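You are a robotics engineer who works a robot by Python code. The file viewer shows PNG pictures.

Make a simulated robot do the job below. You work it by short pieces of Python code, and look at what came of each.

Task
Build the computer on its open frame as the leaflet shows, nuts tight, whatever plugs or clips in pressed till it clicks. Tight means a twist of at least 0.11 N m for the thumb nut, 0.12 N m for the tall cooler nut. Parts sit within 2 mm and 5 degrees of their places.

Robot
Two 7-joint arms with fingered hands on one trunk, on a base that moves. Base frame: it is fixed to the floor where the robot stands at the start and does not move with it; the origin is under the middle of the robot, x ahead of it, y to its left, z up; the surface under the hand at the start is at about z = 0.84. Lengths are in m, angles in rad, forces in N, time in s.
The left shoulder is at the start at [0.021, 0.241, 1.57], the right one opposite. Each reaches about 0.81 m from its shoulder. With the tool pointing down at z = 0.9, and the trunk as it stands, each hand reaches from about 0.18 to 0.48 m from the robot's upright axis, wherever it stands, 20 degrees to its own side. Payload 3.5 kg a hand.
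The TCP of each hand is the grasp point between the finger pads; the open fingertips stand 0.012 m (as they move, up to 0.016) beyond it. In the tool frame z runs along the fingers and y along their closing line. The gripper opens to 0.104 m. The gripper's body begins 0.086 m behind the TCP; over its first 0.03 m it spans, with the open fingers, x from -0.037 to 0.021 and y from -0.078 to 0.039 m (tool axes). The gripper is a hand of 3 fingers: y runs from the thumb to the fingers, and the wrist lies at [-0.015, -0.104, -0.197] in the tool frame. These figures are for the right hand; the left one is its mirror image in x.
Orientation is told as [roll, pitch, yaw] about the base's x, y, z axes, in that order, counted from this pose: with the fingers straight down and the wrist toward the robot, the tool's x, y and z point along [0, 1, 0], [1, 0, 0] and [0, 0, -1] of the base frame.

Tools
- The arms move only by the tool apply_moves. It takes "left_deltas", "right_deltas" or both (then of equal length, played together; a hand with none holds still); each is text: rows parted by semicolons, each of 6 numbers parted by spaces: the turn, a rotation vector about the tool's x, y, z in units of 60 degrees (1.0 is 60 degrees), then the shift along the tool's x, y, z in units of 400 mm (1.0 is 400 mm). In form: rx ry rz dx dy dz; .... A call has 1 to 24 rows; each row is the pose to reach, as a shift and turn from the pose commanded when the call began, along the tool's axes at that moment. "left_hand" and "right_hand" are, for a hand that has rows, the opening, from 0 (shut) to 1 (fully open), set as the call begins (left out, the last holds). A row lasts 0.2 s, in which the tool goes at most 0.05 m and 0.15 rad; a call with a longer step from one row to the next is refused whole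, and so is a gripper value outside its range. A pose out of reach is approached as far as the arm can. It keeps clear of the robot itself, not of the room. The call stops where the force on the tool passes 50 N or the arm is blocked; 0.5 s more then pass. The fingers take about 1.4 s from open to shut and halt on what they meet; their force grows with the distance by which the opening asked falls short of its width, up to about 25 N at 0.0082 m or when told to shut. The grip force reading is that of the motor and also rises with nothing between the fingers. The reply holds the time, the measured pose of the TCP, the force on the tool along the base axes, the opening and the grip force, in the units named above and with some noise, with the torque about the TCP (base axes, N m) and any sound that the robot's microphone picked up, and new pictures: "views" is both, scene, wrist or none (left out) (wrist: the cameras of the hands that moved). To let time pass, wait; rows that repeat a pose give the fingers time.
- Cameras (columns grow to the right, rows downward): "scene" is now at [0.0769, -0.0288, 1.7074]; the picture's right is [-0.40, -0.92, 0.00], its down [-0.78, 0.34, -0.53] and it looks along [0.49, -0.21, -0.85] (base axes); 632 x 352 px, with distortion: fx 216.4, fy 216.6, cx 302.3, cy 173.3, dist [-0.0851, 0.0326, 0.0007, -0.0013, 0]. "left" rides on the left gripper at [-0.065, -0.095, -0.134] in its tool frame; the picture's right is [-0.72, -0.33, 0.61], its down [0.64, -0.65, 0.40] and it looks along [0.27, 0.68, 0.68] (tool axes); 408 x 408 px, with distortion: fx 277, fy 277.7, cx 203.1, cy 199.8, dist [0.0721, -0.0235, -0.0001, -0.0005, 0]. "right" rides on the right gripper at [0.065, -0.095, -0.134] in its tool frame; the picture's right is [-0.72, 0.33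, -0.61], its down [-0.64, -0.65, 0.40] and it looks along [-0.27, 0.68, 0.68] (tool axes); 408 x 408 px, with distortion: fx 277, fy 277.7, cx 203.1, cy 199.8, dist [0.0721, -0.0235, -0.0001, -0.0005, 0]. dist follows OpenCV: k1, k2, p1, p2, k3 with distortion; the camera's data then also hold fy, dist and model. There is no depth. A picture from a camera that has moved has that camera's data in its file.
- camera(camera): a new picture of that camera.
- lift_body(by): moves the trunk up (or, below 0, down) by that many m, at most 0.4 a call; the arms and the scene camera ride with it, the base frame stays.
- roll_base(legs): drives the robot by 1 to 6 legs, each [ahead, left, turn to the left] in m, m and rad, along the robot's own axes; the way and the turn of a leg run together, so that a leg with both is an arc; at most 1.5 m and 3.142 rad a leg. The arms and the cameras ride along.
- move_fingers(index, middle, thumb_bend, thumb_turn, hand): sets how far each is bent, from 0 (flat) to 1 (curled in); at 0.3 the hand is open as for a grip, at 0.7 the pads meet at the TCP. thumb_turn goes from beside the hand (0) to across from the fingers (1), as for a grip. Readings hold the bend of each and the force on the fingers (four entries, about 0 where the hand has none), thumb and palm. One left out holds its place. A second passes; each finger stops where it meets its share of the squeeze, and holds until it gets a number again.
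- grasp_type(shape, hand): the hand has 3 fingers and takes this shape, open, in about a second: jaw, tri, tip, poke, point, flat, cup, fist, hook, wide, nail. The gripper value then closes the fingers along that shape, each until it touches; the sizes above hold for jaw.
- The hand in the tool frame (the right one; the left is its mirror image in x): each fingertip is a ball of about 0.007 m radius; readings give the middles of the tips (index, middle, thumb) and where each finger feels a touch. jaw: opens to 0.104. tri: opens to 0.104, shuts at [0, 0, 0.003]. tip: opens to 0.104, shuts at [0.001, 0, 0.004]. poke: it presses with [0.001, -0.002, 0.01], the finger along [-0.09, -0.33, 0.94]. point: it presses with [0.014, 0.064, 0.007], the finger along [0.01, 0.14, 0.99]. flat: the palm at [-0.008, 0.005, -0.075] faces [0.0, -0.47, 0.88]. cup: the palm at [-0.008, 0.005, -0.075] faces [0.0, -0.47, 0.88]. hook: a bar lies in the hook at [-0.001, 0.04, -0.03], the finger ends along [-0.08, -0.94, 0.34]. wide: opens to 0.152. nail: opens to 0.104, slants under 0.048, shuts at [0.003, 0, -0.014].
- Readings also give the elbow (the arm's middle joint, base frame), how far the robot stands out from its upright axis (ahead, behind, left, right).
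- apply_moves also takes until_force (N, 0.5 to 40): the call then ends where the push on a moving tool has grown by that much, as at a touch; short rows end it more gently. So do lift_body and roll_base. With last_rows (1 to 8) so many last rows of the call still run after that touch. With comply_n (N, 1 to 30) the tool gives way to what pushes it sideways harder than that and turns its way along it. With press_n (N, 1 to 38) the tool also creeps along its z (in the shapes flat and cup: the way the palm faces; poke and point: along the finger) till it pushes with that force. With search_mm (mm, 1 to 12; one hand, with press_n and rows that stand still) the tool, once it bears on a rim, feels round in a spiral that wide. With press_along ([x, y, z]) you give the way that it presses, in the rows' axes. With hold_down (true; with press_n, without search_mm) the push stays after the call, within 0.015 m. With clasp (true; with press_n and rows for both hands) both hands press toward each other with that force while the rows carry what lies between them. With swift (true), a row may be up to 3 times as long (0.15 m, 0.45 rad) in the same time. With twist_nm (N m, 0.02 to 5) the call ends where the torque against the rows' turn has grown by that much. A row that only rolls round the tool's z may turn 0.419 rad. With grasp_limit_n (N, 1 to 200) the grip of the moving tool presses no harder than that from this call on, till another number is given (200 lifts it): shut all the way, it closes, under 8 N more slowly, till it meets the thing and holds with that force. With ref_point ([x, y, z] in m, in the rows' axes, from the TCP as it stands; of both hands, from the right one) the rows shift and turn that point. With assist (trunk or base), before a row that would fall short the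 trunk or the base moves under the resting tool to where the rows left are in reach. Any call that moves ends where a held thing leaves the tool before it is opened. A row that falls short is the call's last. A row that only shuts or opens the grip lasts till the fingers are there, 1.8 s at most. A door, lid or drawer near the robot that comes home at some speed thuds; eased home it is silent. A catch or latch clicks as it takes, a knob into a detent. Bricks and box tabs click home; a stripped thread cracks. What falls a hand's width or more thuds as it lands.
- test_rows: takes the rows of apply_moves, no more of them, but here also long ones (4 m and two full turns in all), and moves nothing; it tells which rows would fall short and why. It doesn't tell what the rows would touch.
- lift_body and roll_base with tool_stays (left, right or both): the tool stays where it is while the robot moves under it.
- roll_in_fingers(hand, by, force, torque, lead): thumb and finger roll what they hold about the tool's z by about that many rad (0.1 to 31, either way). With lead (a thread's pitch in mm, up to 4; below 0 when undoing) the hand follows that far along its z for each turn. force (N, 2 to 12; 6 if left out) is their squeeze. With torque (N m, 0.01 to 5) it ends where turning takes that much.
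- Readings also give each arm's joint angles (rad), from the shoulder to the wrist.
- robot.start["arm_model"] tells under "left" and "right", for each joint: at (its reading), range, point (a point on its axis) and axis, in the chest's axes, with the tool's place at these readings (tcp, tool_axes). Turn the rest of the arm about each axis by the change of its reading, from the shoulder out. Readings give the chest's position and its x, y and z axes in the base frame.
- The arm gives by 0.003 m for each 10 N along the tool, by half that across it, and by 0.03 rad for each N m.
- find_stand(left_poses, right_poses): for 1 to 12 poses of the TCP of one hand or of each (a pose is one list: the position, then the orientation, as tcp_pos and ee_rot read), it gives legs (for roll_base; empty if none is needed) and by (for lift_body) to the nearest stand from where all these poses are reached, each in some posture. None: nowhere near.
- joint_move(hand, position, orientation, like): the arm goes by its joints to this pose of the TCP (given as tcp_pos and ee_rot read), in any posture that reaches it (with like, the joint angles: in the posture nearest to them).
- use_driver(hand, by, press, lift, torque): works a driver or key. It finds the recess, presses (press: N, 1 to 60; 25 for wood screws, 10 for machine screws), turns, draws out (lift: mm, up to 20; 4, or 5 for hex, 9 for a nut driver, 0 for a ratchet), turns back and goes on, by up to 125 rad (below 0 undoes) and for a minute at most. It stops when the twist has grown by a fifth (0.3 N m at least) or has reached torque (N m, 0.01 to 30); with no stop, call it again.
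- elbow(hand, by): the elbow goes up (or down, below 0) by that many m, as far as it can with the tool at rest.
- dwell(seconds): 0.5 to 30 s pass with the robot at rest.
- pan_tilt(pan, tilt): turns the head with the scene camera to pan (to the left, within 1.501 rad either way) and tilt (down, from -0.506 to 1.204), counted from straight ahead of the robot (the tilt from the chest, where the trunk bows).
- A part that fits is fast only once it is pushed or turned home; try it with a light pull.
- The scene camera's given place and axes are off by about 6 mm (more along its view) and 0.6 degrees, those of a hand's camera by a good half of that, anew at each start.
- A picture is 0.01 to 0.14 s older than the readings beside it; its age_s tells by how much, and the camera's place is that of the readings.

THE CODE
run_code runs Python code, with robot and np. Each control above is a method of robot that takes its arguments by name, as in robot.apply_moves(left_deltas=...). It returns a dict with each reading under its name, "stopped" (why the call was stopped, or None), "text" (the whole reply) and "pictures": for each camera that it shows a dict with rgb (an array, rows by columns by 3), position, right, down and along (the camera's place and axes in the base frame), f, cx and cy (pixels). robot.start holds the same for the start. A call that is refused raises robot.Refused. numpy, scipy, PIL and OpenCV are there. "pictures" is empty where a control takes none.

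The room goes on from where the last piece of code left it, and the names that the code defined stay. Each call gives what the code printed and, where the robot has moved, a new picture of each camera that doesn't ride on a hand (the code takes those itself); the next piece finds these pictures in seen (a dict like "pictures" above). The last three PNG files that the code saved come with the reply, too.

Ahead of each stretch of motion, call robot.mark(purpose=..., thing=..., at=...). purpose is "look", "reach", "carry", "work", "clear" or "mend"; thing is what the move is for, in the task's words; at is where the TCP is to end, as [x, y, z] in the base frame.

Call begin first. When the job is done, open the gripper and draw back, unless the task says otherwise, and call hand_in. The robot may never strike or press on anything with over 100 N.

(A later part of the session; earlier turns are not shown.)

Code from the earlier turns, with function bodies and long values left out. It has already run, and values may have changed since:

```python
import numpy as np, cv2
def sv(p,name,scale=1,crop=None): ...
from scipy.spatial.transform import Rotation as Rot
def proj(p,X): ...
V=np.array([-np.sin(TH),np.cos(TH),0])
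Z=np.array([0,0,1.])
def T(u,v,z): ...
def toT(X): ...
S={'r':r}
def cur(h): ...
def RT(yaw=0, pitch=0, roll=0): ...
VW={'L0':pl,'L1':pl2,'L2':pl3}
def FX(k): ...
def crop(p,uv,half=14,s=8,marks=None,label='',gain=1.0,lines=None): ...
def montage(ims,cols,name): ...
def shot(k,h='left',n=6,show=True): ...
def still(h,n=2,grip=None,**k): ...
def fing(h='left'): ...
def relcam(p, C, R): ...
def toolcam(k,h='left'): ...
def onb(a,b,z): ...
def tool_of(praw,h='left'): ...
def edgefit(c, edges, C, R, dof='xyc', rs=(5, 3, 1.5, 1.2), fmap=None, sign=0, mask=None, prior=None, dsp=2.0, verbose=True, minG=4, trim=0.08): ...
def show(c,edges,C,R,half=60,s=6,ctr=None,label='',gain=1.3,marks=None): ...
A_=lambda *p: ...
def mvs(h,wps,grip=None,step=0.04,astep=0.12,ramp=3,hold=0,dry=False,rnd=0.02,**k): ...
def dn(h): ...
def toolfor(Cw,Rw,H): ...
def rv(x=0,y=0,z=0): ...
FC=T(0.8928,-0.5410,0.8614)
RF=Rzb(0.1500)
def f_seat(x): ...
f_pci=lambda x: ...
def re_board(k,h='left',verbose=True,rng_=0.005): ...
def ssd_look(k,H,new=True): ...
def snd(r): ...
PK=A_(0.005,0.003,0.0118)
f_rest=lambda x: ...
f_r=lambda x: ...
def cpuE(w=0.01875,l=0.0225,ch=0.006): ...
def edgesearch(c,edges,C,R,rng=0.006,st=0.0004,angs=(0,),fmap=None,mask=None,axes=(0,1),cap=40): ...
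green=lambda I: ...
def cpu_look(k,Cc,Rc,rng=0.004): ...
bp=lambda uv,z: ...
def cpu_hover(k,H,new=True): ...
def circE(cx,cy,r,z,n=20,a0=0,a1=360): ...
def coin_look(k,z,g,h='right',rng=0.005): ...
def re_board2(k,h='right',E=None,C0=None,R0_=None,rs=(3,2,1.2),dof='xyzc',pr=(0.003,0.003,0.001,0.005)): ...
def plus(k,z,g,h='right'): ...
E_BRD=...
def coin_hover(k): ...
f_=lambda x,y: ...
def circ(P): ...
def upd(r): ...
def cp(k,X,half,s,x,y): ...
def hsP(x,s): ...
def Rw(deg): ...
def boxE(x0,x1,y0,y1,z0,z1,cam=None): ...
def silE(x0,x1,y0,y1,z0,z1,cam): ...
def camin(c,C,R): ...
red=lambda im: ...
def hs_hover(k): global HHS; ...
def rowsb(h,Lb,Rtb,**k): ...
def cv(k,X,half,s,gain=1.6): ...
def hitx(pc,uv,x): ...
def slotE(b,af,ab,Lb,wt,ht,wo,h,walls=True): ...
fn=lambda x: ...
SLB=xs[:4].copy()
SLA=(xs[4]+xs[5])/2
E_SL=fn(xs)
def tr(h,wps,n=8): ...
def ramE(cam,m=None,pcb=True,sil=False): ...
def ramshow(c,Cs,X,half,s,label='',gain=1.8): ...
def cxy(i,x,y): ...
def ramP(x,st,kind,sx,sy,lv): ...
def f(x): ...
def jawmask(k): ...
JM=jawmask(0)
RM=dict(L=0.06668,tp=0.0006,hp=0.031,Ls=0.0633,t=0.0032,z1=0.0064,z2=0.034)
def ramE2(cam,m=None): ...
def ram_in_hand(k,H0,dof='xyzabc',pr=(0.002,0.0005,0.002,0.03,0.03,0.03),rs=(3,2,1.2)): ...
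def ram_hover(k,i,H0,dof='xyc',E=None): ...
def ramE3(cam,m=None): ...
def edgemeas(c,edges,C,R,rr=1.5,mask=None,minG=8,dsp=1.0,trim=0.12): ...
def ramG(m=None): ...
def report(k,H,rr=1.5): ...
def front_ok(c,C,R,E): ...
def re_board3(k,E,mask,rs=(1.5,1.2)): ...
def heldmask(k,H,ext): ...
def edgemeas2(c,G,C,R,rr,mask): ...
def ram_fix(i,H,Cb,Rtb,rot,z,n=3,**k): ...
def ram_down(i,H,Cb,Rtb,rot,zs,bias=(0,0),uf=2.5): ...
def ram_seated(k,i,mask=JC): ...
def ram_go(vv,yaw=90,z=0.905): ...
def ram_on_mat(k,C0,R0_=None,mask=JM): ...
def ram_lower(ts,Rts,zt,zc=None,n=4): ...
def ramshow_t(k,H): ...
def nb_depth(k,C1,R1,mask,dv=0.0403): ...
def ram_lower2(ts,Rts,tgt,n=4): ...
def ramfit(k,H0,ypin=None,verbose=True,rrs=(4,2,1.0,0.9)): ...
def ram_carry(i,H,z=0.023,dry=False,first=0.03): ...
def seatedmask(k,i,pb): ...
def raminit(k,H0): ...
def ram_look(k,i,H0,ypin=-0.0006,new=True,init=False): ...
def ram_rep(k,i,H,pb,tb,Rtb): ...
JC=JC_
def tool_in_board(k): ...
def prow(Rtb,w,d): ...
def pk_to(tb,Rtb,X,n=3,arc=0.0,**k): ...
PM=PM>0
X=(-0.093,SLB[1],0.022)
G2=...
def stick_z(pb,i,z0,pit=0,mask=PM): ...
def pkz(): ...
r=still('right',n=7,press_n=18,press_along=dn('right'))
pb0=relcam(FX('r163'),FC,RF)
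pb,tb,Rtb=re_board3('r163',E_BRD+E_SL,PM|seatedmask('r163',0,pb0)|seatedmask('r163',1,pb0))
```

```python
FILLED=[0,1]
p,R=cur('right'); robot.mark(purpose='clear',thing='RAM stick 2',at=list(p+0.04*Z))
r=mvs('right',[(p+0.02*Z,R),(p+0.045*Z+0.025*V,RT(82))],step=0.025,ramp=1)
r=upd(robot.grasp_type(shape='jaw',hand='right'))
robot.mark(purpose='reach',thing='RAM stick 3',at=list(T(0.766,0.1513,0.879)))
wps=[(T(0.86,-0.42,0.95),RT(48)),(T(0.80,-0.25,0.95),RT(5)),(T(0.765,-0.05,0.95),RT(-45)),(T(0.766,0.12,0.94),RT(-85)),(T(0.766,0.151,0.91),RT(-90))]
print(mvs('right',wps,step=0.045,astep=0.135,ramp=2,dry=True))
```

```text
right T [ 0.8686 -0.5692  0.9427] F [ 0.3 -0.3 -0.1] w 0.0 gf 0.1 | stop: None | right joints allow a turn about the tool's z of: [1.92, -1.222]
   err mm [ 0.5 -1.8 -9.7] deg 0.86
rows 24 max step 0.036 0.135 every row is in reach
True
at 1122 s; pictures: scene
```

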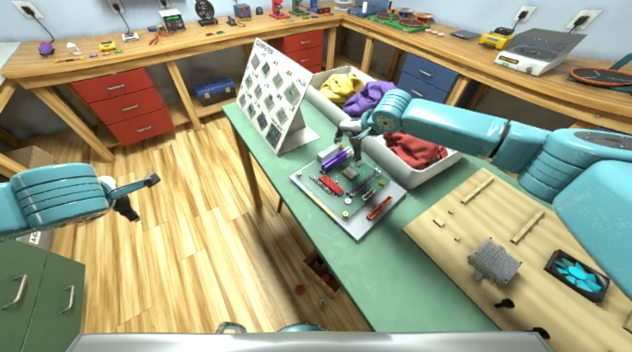

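```python
r=mvs('right',wps,step=0.045,astep=0.135,ramp=2,grip=0.21); print(S['r']['right_joint angles'],toT(S['r']['right_elbow']))
R180=Rw(180)
C1,R1,ts,Rts=ram_on_mat('r164',T(0.7678,0.1506,0.8453),R180)
```

```text
right T [0.7699 0.1584 0.9114] F [-0.4 -0.8  0.1] w 0.0231 gf 0.1 | stop: None | right joints allow a turn about the tool's z of: [0.524, -1.745]
   err mm [3.9 7.4 1.4] deg 0.22
[1.14, 2.176, -1.876, 2.159, 1.068, -1.37, 2.756] [0.9083 0.2053 1.3092]
edgefit n 88/88 med 0.12 px; shift [ 0.4 -0.2  0. ] turn [0.   0.   0.03] per edge [-0.0, 0.1, -1.0]
stick [0.7674 0.1538 0.8453] tool in stick frame [-2.1 -5.1 66.5] [-0.18 -0.03 -0.12]
at 1128 s; pictures: scene, l.png, m.png
```

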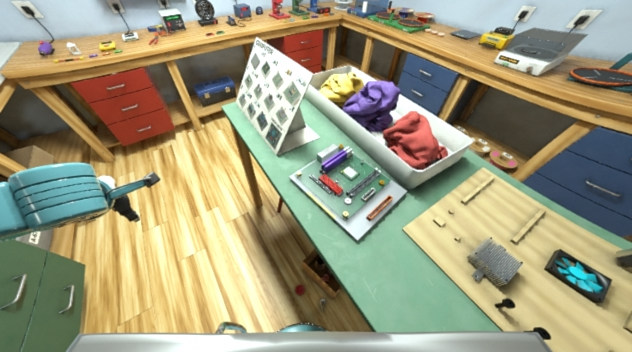

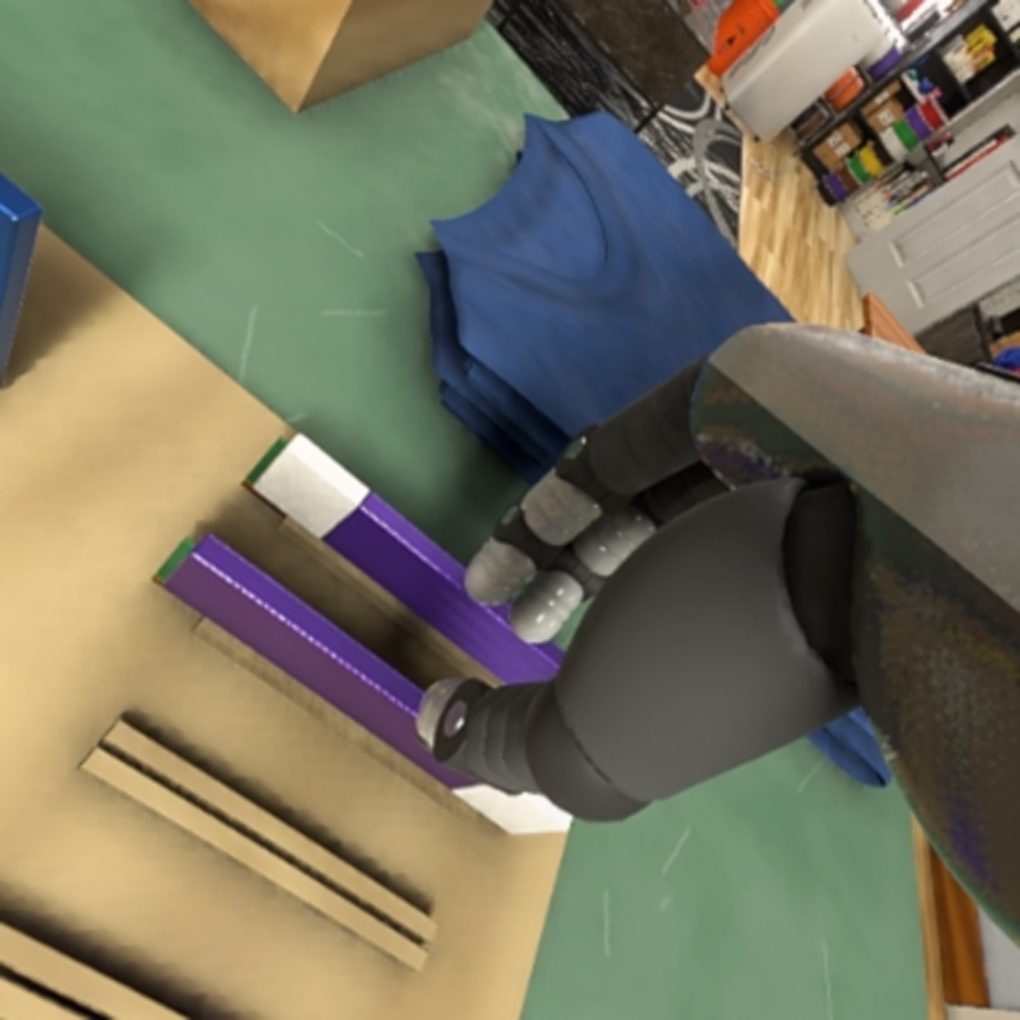

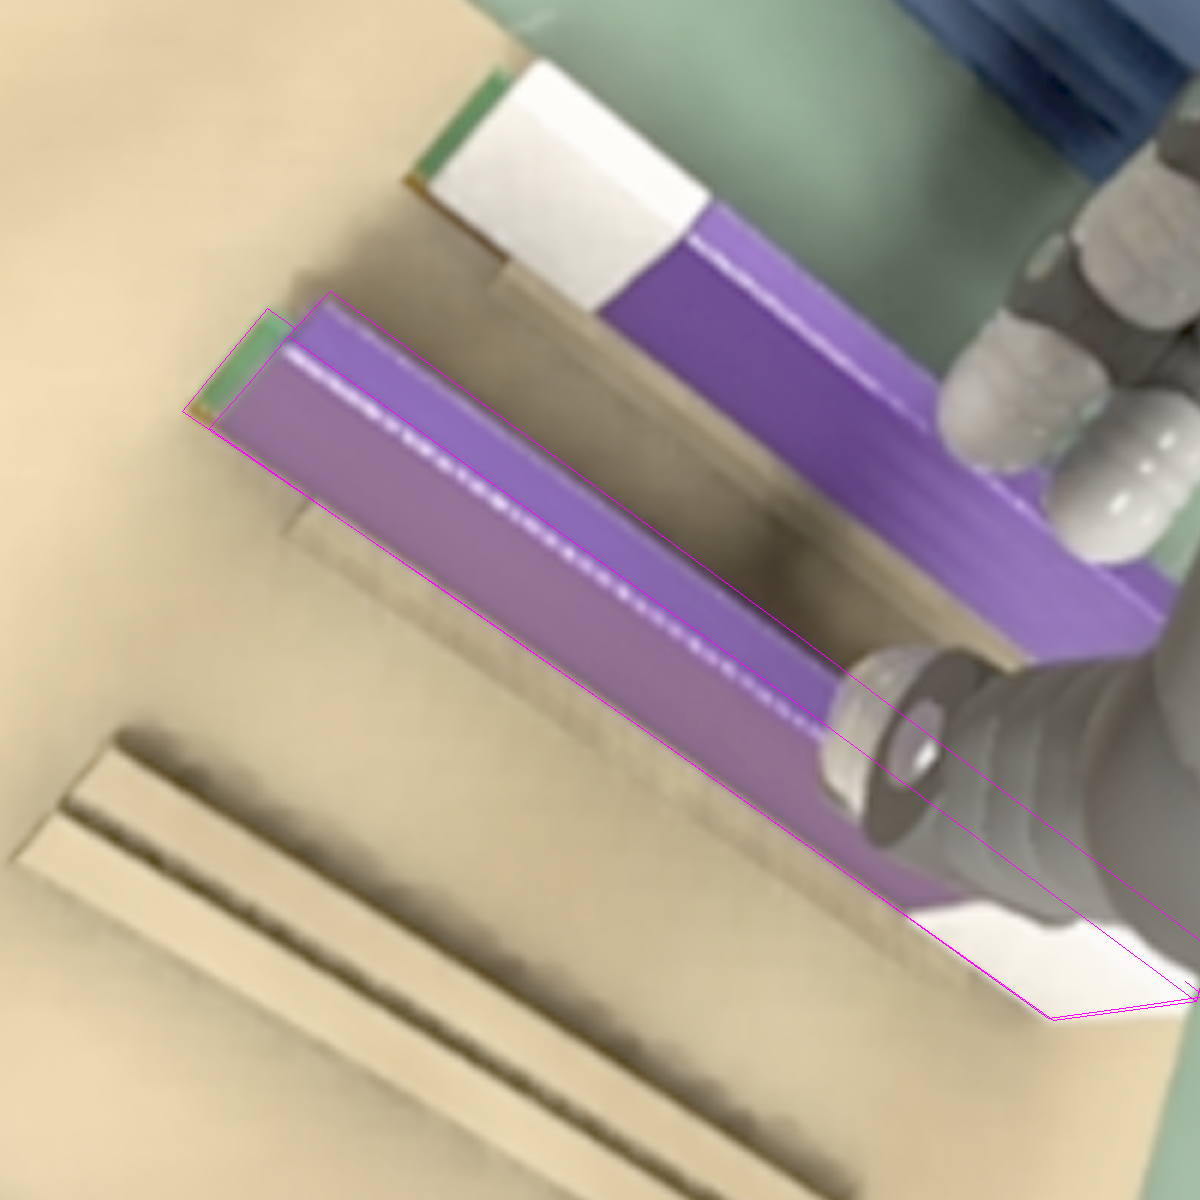

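```python
r=ram_lower2(ts+A_(0,-0.0005,-0.001),Rts,(0.0018,-0.0007,0.033),n=5)
C1,R1,ts,Rts=ram_on_mat('r165',C1,R180)
c=FX('r165'); E4=[g[1:] for g in ramG() if g[0] in('pcb_end','bot_f','bot_b','end_b')]
Cz,Rz=edgefit(c,E4,C1,R1,'xyzc',rs=(2,1.2),mask=JM,minG=8); pt,Rt=tool_of(VW['r165'],'right'); print((Rz.T@(pt-Cz)*1e3).round(1))
```

```text
move [  3.9   4.9 -32.5]
right T [0.7647 0.151  0.8771] F [0.1 0.3 0.8] w 0.0231 gf 0.1 | stop: None | right joints allow a turn about the tool's z of: [0.524, -2.094]
edgefit n 93/97 med 0.25 px; shift [-0.6 -0.8  0. ] turn [0.   0.   1.43] per edge [0.0, 0.2, -0.4]
stick [0.769  0.155  0.8453] tool in stick frame [ 3.3  3.5 33.2] [-0.04  0.32 -1.44]
edgefit n 11/96 med 0.10 px; shift [  -80.3 -4480.3 -6140.6] turn [  0.     0.   -84.09] per edge [0.0, None, None, None]
[-4451.3   545.   6173.9]
at 1129 s; pictures: scene, l.png, m.png
```

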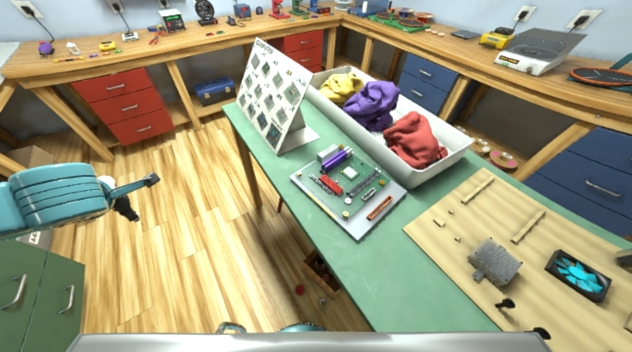

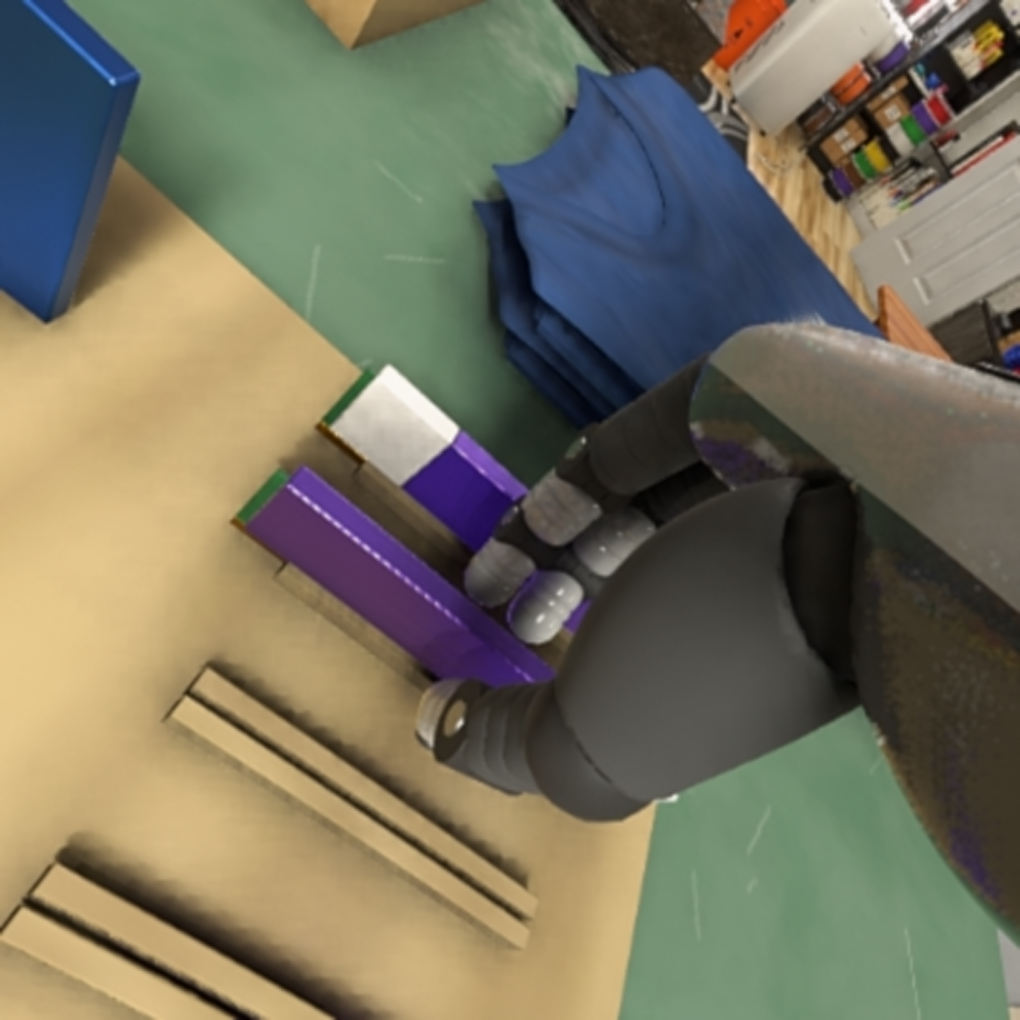

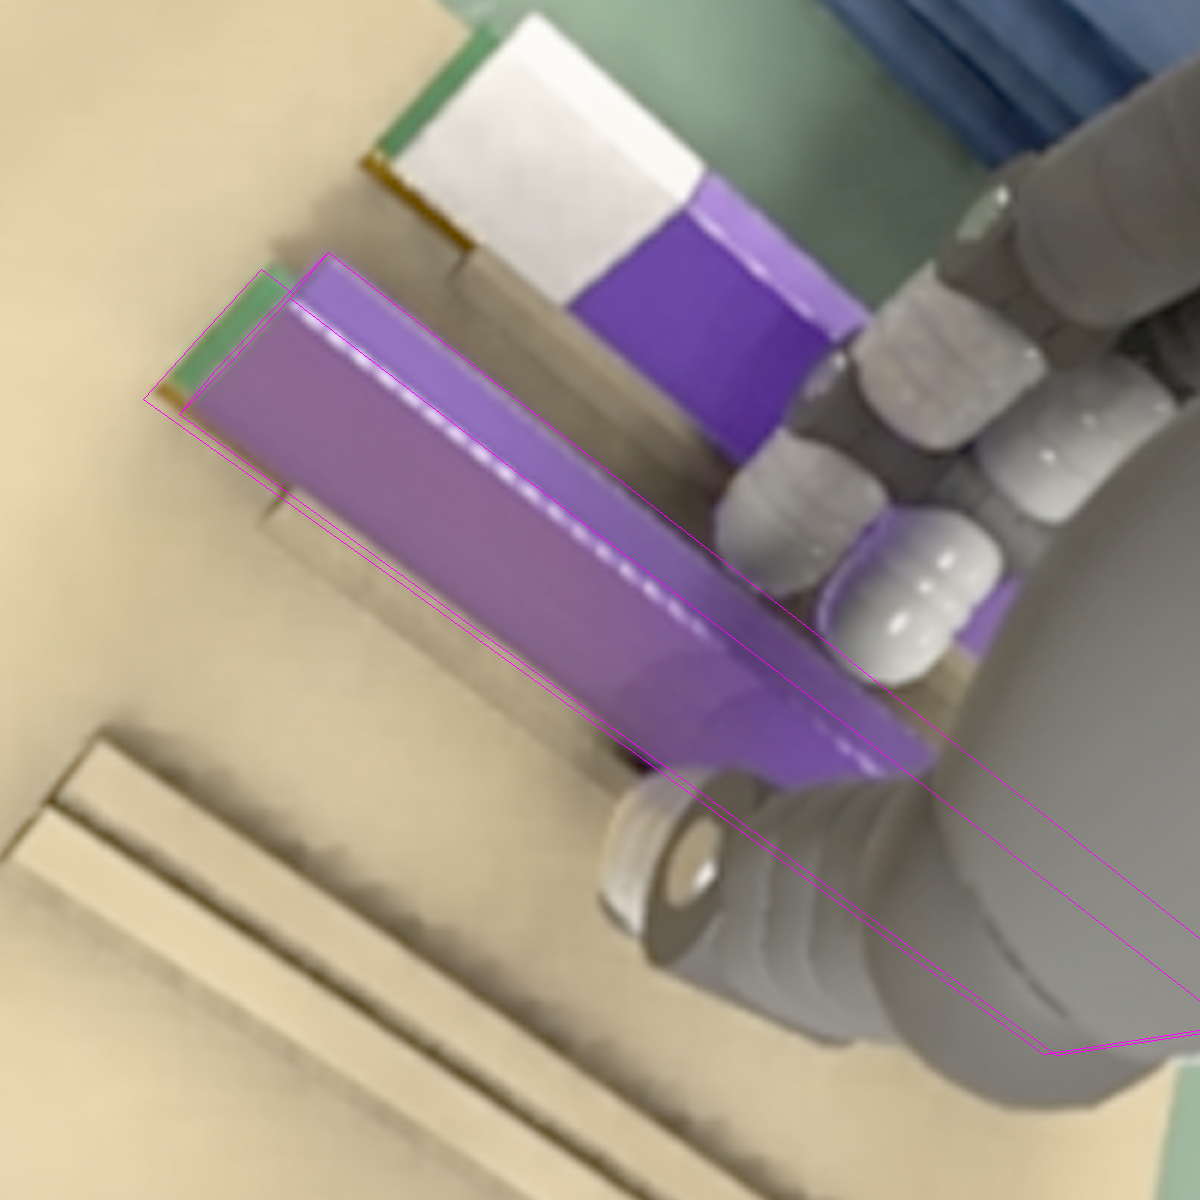

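```python
E5=[g[1:] for g in ramG() if g[0] in('pcb_end','bot_f')]+[(A_(0.0,-0.0028,0.034),A_(0.063,-0.0028,0.034))]
for k in ('r164','r165'):
    c=FX(k); Cz,Rz=edgefit(c,E5,T(0.768,0.1538,0.8453),R180,'xyac',rs=(3,2,1.2),mask=JM,minG=8,prior=[0.005,0.005,0.1,0.01]); pt,Rt=tool_of(VW[k],'right'); tsz=R180.T@(pt-(Cz+Rz@A_(0,0,0.03))); print(toT(Cz),'tool rel. pinch point',(tsz*1e3).round(1))
show(c,ramE(camin(c,Cz,Rz)),Cz,Rz,100,6,ctr=(0.02,0,0.02),gain=1.5).save('m.png')
```

```text
edgefit n 101/101 med 0.02 px; shift [ 0.6 -0.2  0. ] turn [-1.44  0.   -0.1 ] per edge [0.0, -0.0, -0.0]
[0.7674 0.154  0.8453] tool rel. pinch point [-2.1 -5.6 36.5]
edgefit n 89/111 med 0.01 px; shift [-1.  -1.1  0. ] turn [-1.71  0.   -0.1 ] per edge [-0.0, -0.0, -0.0]
[0.769  0.1549 0.8453] tool rel. pinch point [3.3 2.6 3.2]
at 1129 s; pictures: m.png
```

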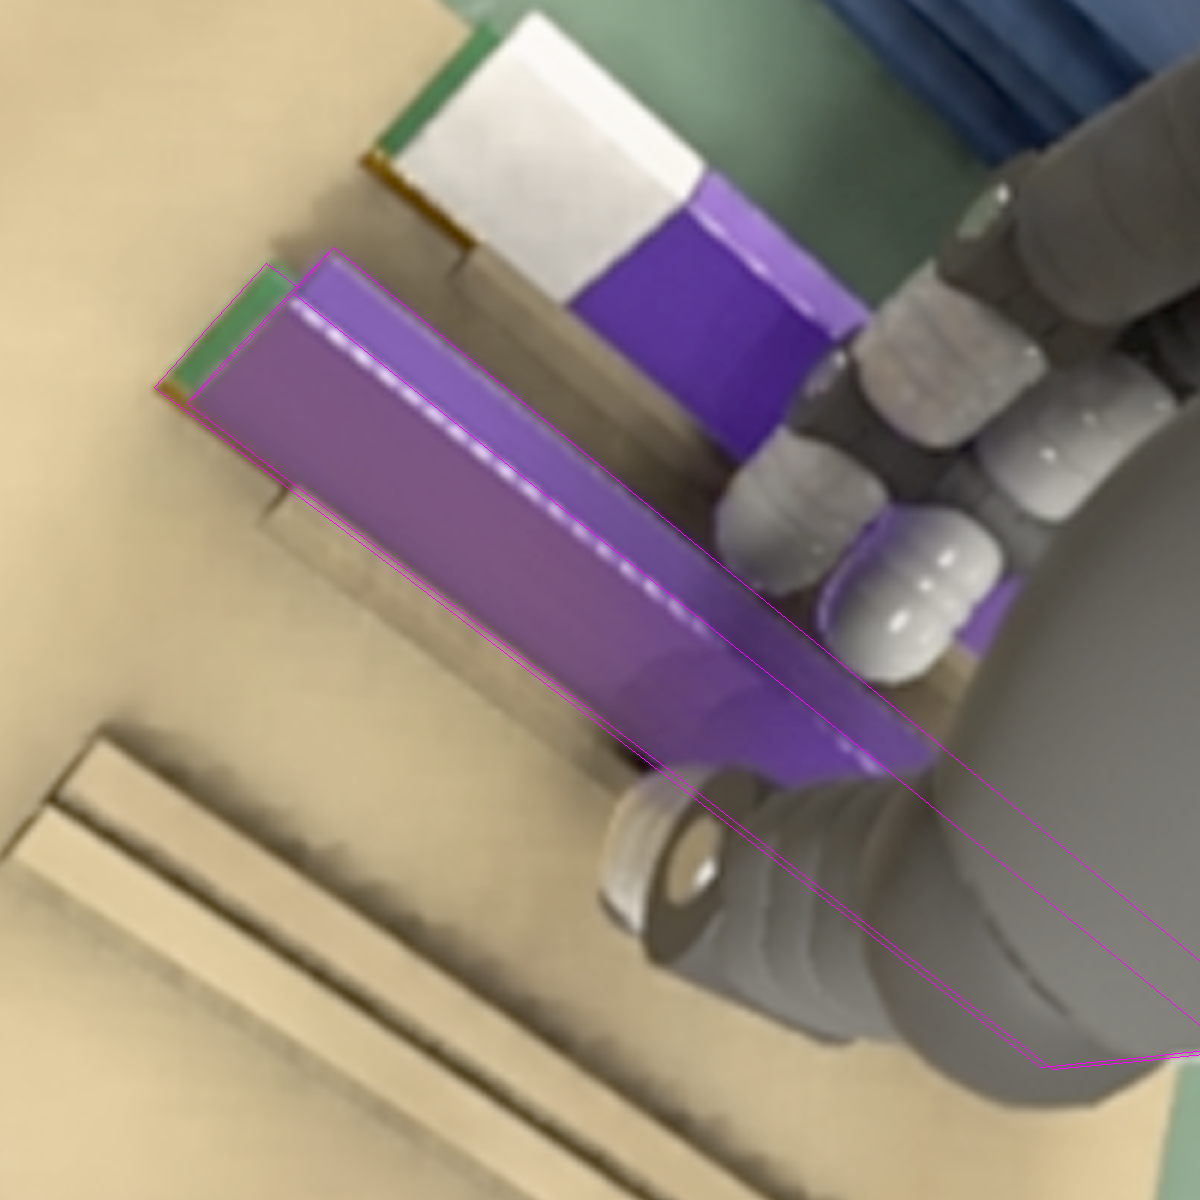

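```python
Rts=R180.T@Rt
r=rowsb('right',[(-0.4,-1.3,0),(-0.8,-2.6,0)],Rts)
r=still('right',n=4,grip=0.0,grasp_limit_n=14); fing('right'); print(r.get('right_touch'))
GR={'mask':JC,'pz':0.004}
shot('r166','right',n=8,show=False); H3=ramfit('r166',raminit('r166',(A_(-0.0022,-0.0007,0.033),np.diag([1,-1,-1.]))),ypin=-0.0006,rrs=(2,1,0.9)); ramshow_t('r166',H3)
```

```text
right T [0.7655 0.1532 0.8785] F [-0.6 -2.2  0.3] w 0.0223 gf 0.1 | stop: None | right joints allow a turn about the tool's z of: [0.524, -2.094]
right T [0.7672 0.1536 0.8769] F [-0.1  0.8  0.3] w 0.0032 gf 13.6 | stop: None | right joints allow a turn about the tool's z of: [0.524, -2.094]
  tips [[0.0068, 0.0077, 0.0047], [-0.0109, 0.0085, 0.0038], [0.0016, -0.0088, 0.0028]] forces [8.1, 4.6, 0.1, 0.0, 12.3, 0.1] torque [ 0.04 -0.02  0.02]
[[0.0057, 0.0032, 0.0038], [-0.0108, 0.0032, 0.004], [0.0001, -0.0038, 0.0022]]
init [ 0.5  1.  -3.2 -0.3 -0.3] 2.23
ramfit med 0.06 pos [-1.7  0.9 33. ] rot [-1.63 -0.46 -0.19] pinch y 0.1
at 1132 s; pictures: scene, m.png
```

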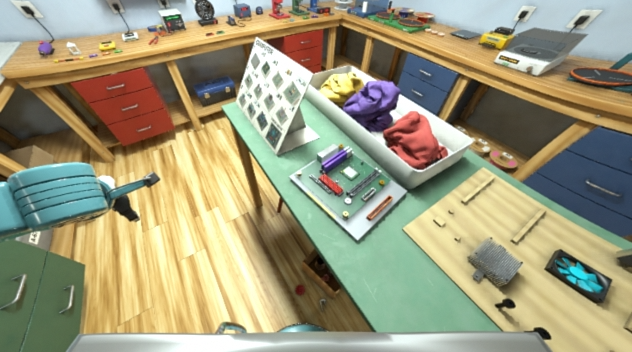

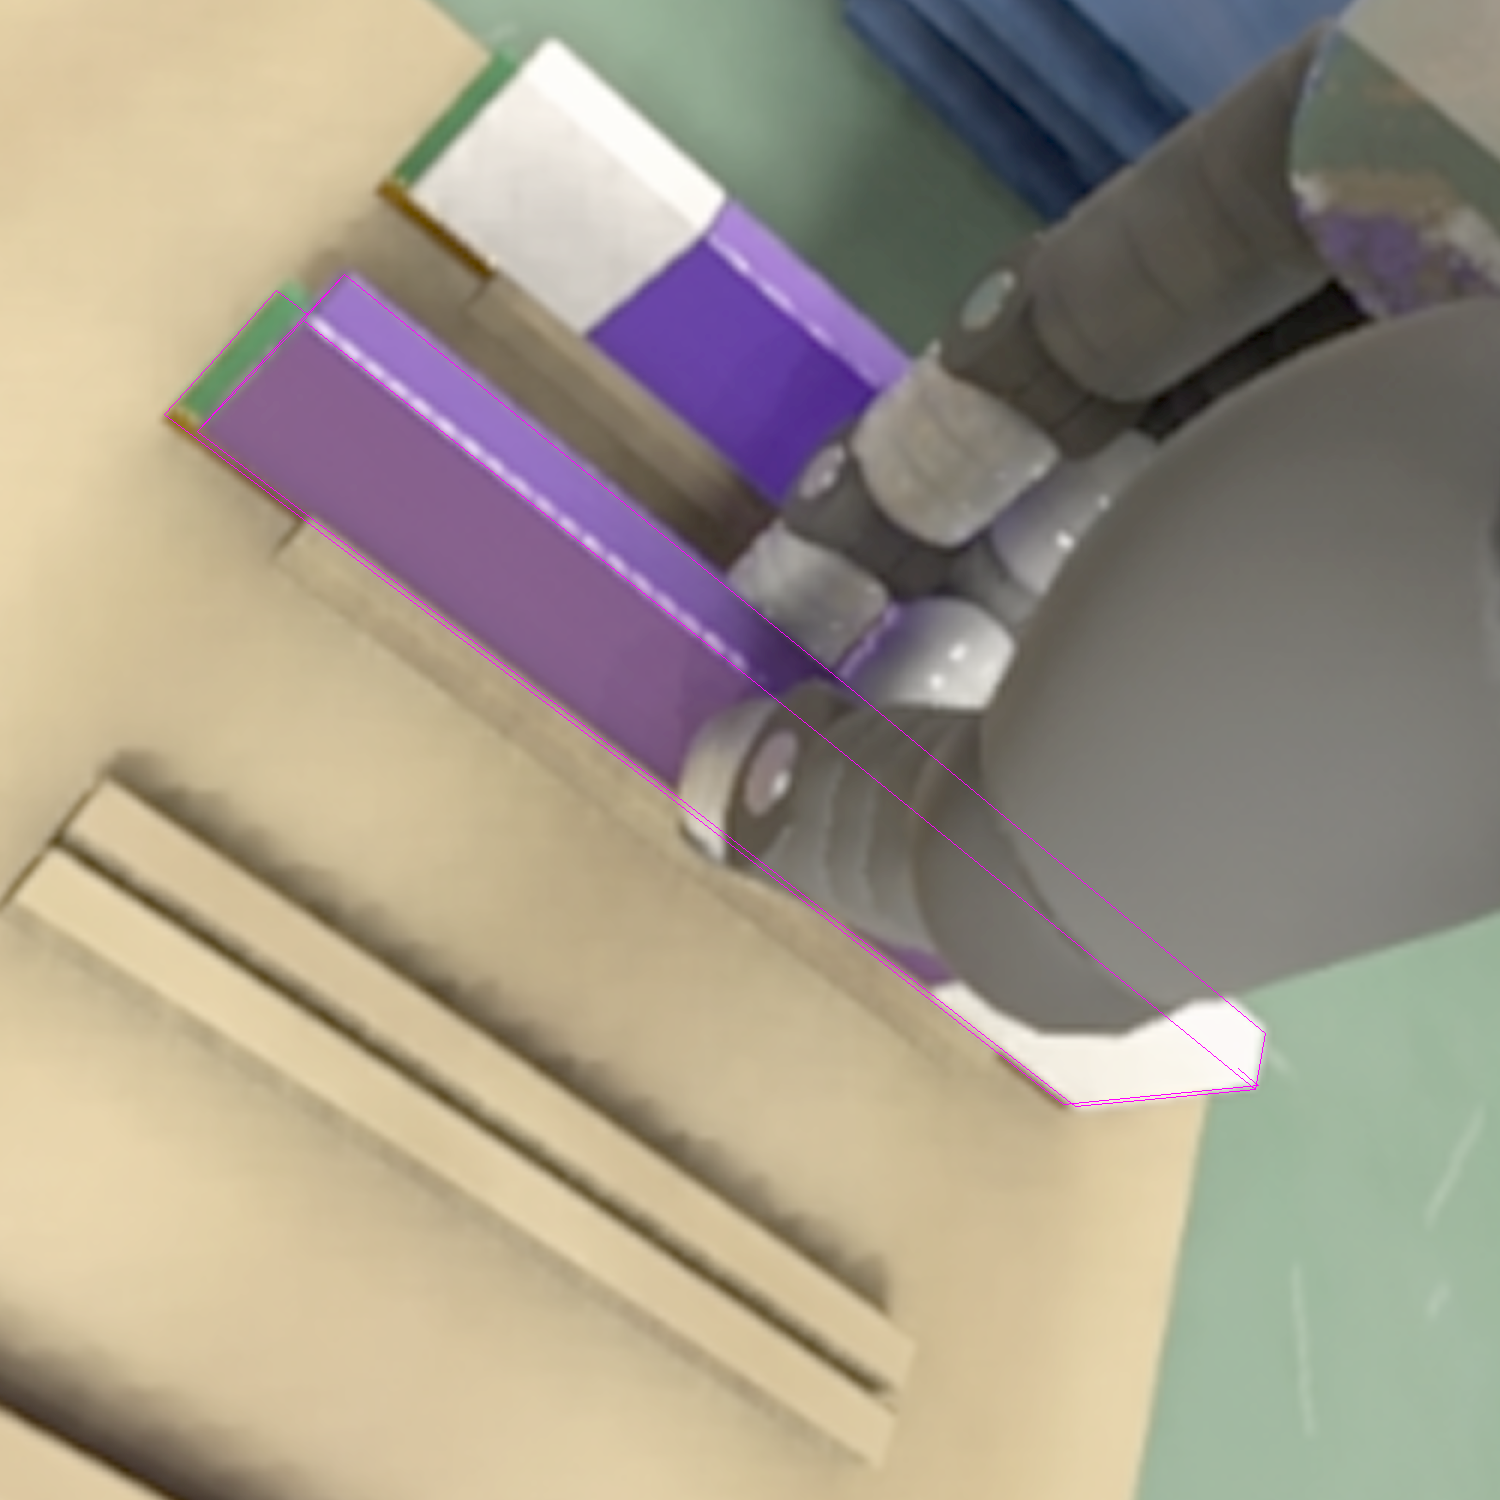

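```python
p,R=cur('right'); i=3
pw,Rw_=toolfor(onb(SLA,SLB[i],0.025),RF,H3); robot.mark(purpose='carry',thing='RAM stick 3',at=list(pw-0.024*Z))
r=mvs('right',[(p+0.012*Z,R),(p+0.048*Z,R),(T(0.766,0.10,0.95),RT(-68))],step=0.03,ramp=3); fing('right')
if r['stopped'] is None and r['right_finger forces'][0]>3:
    wps=[(T(0.768,-0.05,0.953),RT(-35)),(T(0.80,-0.22,0.953),RT(10)),(T(0.845,-0.37,0.953),RT(55)),(pw+0.032*Z+0.01*V,RT(92)),(pw,Rw_)]
    r=mvs('right',wps,step=0.045,astep=0.135,ramp=2); fing('right')
    H,Cb,Rb,Rtb,rot=ram_look('r167',i,H3,ypin=0.0,init=True); sv(VW['r167'],'l.png',2.5)
```

```text
right T [0.7644 0.0978 0.9502] F [-0.1  0.7 -0.4] w 0.0033 gf 14.6 | stop: None | right joints allow a turn about the tool's z of: [0.698, -6.283]
   err mm [-1.6 -2.2  0.2] deg 0.36
  tips [[0.0068, 0.0077, 0.0047], [-0.0116, 0.0082, 0.0032], [0.0016, -0.0088, 0.0028]] forces [8.3, 4.2, 0.1, 0.0, 12.7, 0.0] torque [ 0.02 -0.   -0.01]
rows 23 max step 0.035 0.135 right hand would fall short: row 4, 5, 6, 7, 8, 9, 10, 11, 12, 13, 14, 15, 16, 17, 18 (row 4: joint 4 at its end (1 is at the shoulder); short by 0.023 m and 0.087 rad; another posture of the arm reaches the last pose; with assist the robot looks for a place from which the rows are in reach)
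Traceback (most recent call last):
  File "code430", line 7, in <module>
    r=mvs('right',wps,step=0.045,astep=0.135,ramp=2); fing('right')
  File "code273", line 22, in mvs
    raise Stop('not moved')
Stop: not moved
at 1134 s; pictures: scene
```

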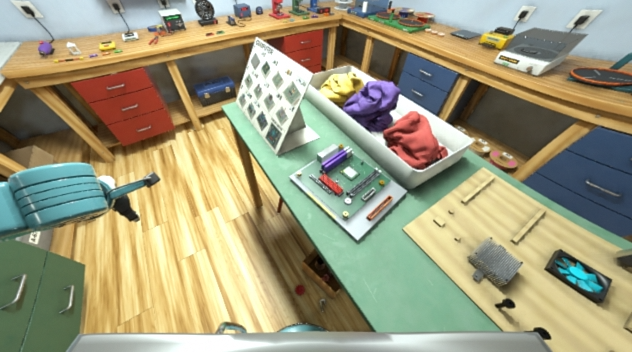

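```python
print(S['r']['right_joint angles'])
for du in (0.0,0.02,0.04,0.06):
  for ys in ((-60,-35,10,55),(-66,-50,-5,45)):
    wps=[(T(0.755-du,0.04,0.95),RT(ys[0])),(T(0.75-du,-0.06,0.95),RT(ys[1])),(T(0.785-du,-0.23,0.95),RT(ys[2])),(T(0.84-du/2,-0.37,0.951),RT(ys[3])),(pw+0.03*Z+0.01*V,RT(90)),(pw,Rw_)]
    print(du,ys,end=' '); mvs('right',wps,step=0.045,astep=0.135,ramp=2,dry=True)
```

```text
[1.105, 2.211, -1.716, 2.386, 0.93, -1.442, 2.595]
0.0 (-60, -35, 10, 55) rows 23 max step 0.042 0.135 every row is in reach
0.0 (-66, -50, -5, 45) rows 24 max step 0.045 0.135 every row is in reach
0.02 (-60, -35, 10, 55) rows 24 max step 0.041 0.135 every row is in reach
0.02 (-66, -50, -5, 45) rows 24 max step 0.045 0.135 every row is in reach
0.04 (-60, -35, 10, 55) rows 24 max step 0.042 0.135 every row is in reach
0.04 (-66, -50, -5, 45) rows 24 max step 0.047 0.142 every row is in reach
0.06 (-60, -35, 10, 55) rows 24 max step 0.043 0.135 every row is in reach
0.06 (-66, -50, -5, 45) rows 24 max step 0.047 0.141 every row is in reach
at 1134 s; pictures: scene
```

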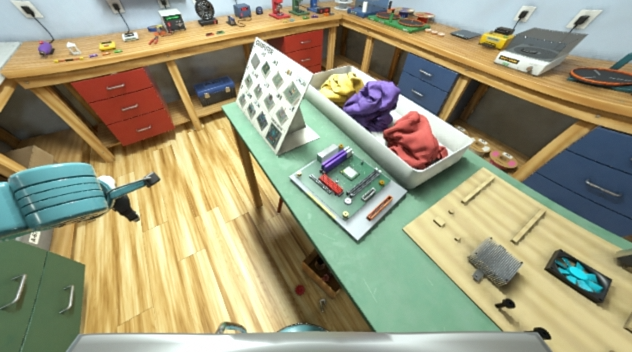

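```python
du=0.008; ys=(-60,-35,10,55)
wps=[(T(0.755-du,0.04,0.95),RT(ys[0])),(T(0.75-du,-0.06,0.95),RT(ys[1])),(T(0.785-du,-0.23,0.95),RT(ys[2])),(T(0.84-du/2,-0.37,0.951),RT(ys[3])),(pw+0.03*Z+0.01*V,RT(92)),(pw,Rw_)]
r=mvs('right',wps,step=0.045,astep=0.135,ramp=2); fing('right')
H,Cb,Rb,Rtb,rot=ram_look('r167',i,H3,ypin=0.0,init=True); sv(VW['r167'],'l.png',2.5)
```

```text
right T [ 0.8551 -0.48    0.9169] F [ 0.5  0.2 -0.3] w 0.0033 gf 14.0 | stop: None | right joints allow a turn about the tool's z of: [3.142, -1.571]
   err mm [ 1.  -2.  -2.5] deg 0.27
  tips [[0.0068, 0.0077, 0.0047], [-0.0116, 0.0082, 0.0032], [0.0016, -0.0088, 0.0028]] forces [8.3, 4.1, 0.0, 0.0, 12.4, 0.1] torque [-0.    0.01  0.  ]
init [ 0.6  1.1  1.1  1.5 -1.7] 2.37
ramfit med 0.06 pos [-1.6 -0.3 32.6] rot [ 0.89 -1.01 -1.17] pinch y 0.2
board: shift [ 3.2 -1.7  0.2] turn [ 0.06  0.06 -0.03] n 5/33 rms 0.26
edgefit n 560/1197 med 0.11 px; shift [-0.3  0.8  0.5] turn [0.   0.   0.06] 
stick-slot [-0.8  2.  23.2] rot [ 2.25 -0.7  -0.68] front [-0.9  1.2 24. ] back [-0.8  2.8 22.4]
at 1139 s; pictures: scene, m.png, l.png
```

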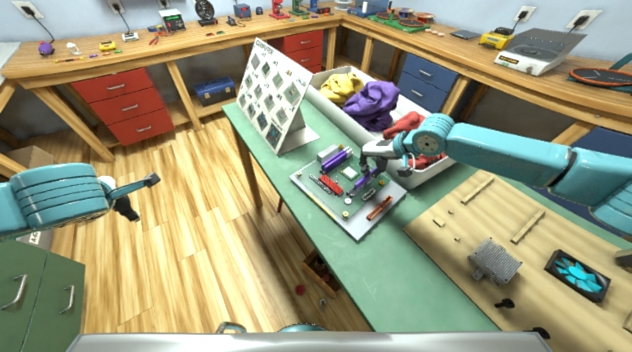

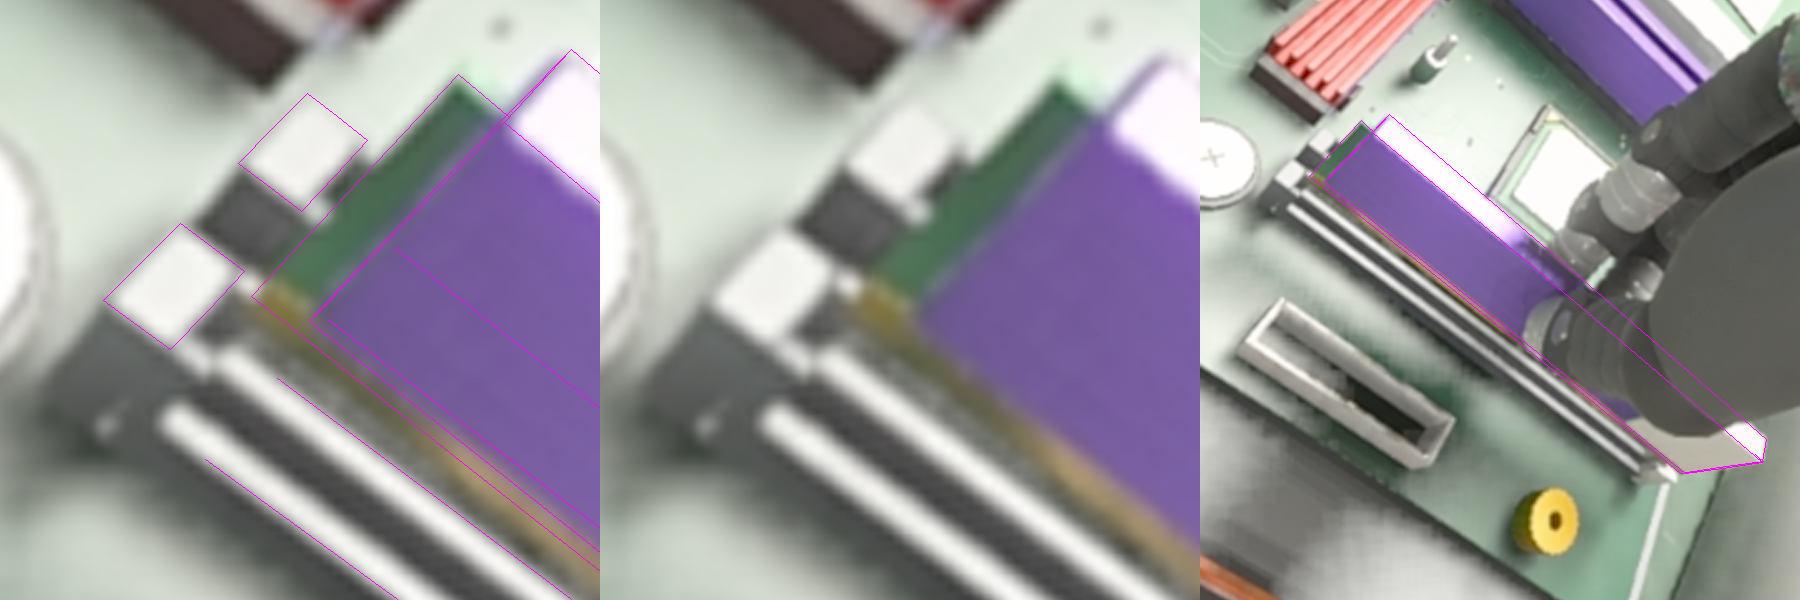

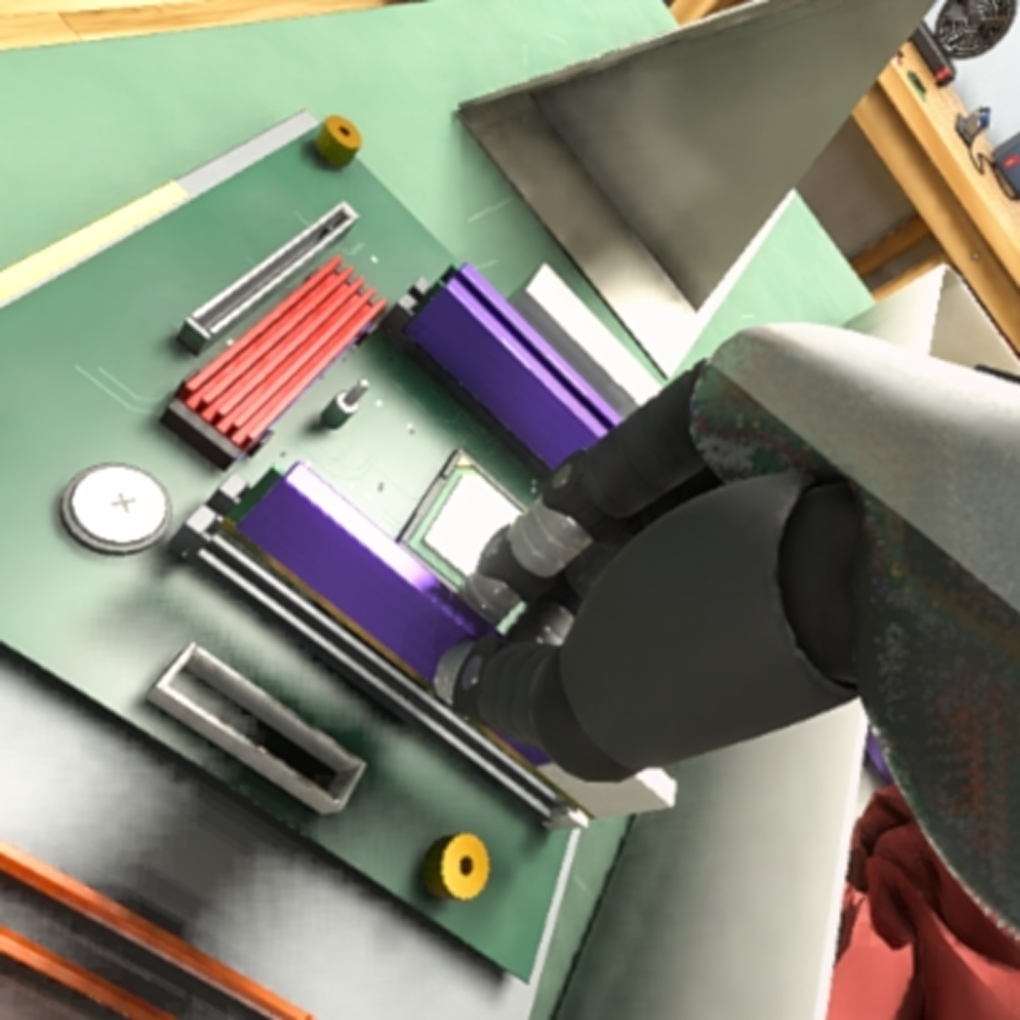

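```python
def ram_rep(k,i,H,pb,tb,Rtb):
    Cb=tb+Rtb@H[0]; Rb=Rtb@H[1]; rot=np.degrees(Rot.from_matrix(Rb).as_rotvec())
    e=lambda s:((Cb+Rb@A_(s*RM['L'],0,0)-A_(SLA+s*RM['L'],SLB[i],0))*1e3).round(1)
    print('stick-slot',((Cb-A_(SLA,SLB[i],0))*1e3).round(1),'rot',rot.round(2),'front',e(1),'back',e(-1))
    pc=toolcam(k,'right'); Eb=[(Cb+Rb@A,Cb+Rb@B) for A,B in ramE(camin(pc,*H))]; ims=[]
    for X in ((0.033,SLB[i],0.022),(-0.093,SLB[i],0.024)):
        ims+=[show(pb,Eb+E_SL,np.zeros(3),np.eye(3),24,10,ctr=X,gain=1.6),crop(pb,proj(pb,A_(*X)),24,10,gain=1.6)]
    montage(ims,4,'m.png'); return Cb,Rb,rot
r=ram_fix(i,H,Cb,Rtb,rot,0.0178,n=4); fing('right')
H,Cb,Rb,Rtb,rot=ram_look('r168',i,H,ypin=0.0)
```

```text
move [ 0.8 -2.  -5.4]
right T [ 0.8553 -0.478   0.9133] F [-0.4 -0.1 -0.9] w 0.0031 gf 14.2 | stop: None | right joints allow a turn about the tool's z of: [3.316, -1.745]
  tips [[0.0068, 0.0077, 0.0047], [-0.0116, 0.0082, 0.0032], [0.0016, -0.0088, 0.0028]] forces [8.9, 3.8, 0.1, 0.0, 12.7, 0.1] torque [0.04 0.03 0.02]
ramfit med 0.07 pos [-1.7 -0.8 32.8] rot [ 1.63 -0.32 -0.93] pinch y 0.1
board: shift [ 1.9 -0.2  0.7] turn [ 0.07  0.04 -0.13] n 6/33 rms 0.28
edgefit n 568/1213 med 0.09 px; shift [-0.2 -0.7 -0.9] turn [0.  0.  0.1] 
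stick-slot [-0.3  1.8 18.9] rot [1.21 0.5  0.02] front [-0.3  1.8 18.3] back [-0.3  1.7 19.5]
at 1140 s; pictures: scene, m.png
```

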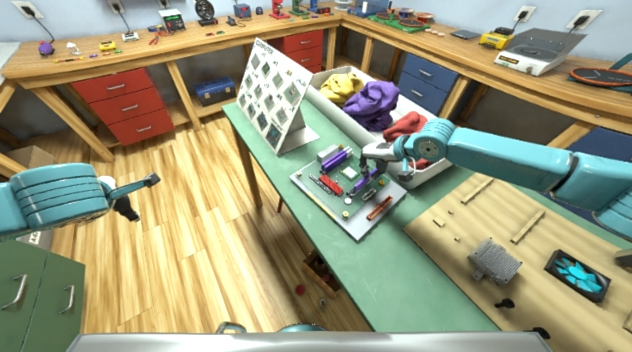

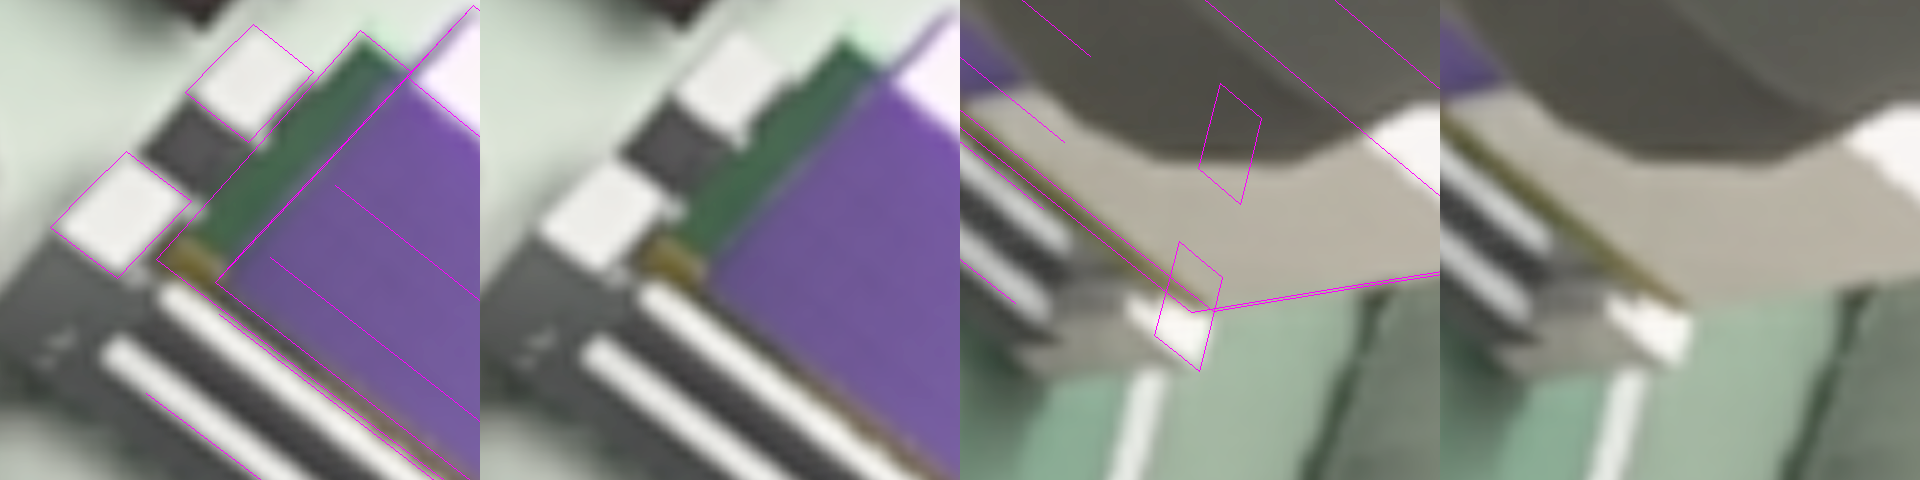

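```python
r=ram_down(i,H,Cb,Rtb,A_(0.8,0.0,0),[0.0183,0.0175,0.0155,0.013,0.0105,0.008],bias=(0.0002,0.0002)); fing('right')
H,Cb,Rb,Rtb,rot=ram_look('r169',i,H,ypin=0.0)
```

```text
right T [ 0.8562 -0.4786  0.9026] F [-0.8 -0.7  0.4] w 0.0028 gf 14.0 | stop: None | right joints allow a turn about the tool's z of: [3.316, -1.745]
  tips [[0.0068, 0.0077, 0.0047], [-0.0108, 0.008, 0.0037], [0.0016, -0.0088, 0.0028]] forces [9.5, 3.5, 0.0, 0.0, 13.1, 0.0] torque [-0.   -0.05  0.  ]
ramfit med 0.42 pos [-3.   2.6 34.2] rot [-5.16  5.78 -1.6 ] pinch y 0.1
board: shift [ 0.9 -0.1  1.8] turn [-0.02  0.42  0.1 ] n 2/33 rms 0.32
edgefit n 517/1257 med 0.12 px; shift [ 0.2 -1.1 -1.6] turn [ 0.    0.   -0.17] 
stick-slot [-0.2 -3.5  7.1] rot [-6.66  6.29 -0.67] front [-0.6 -4.7 -0.1] back [ 0.2 -2.3 14.4]
at 1142 s; pictures: scene, m.png
```

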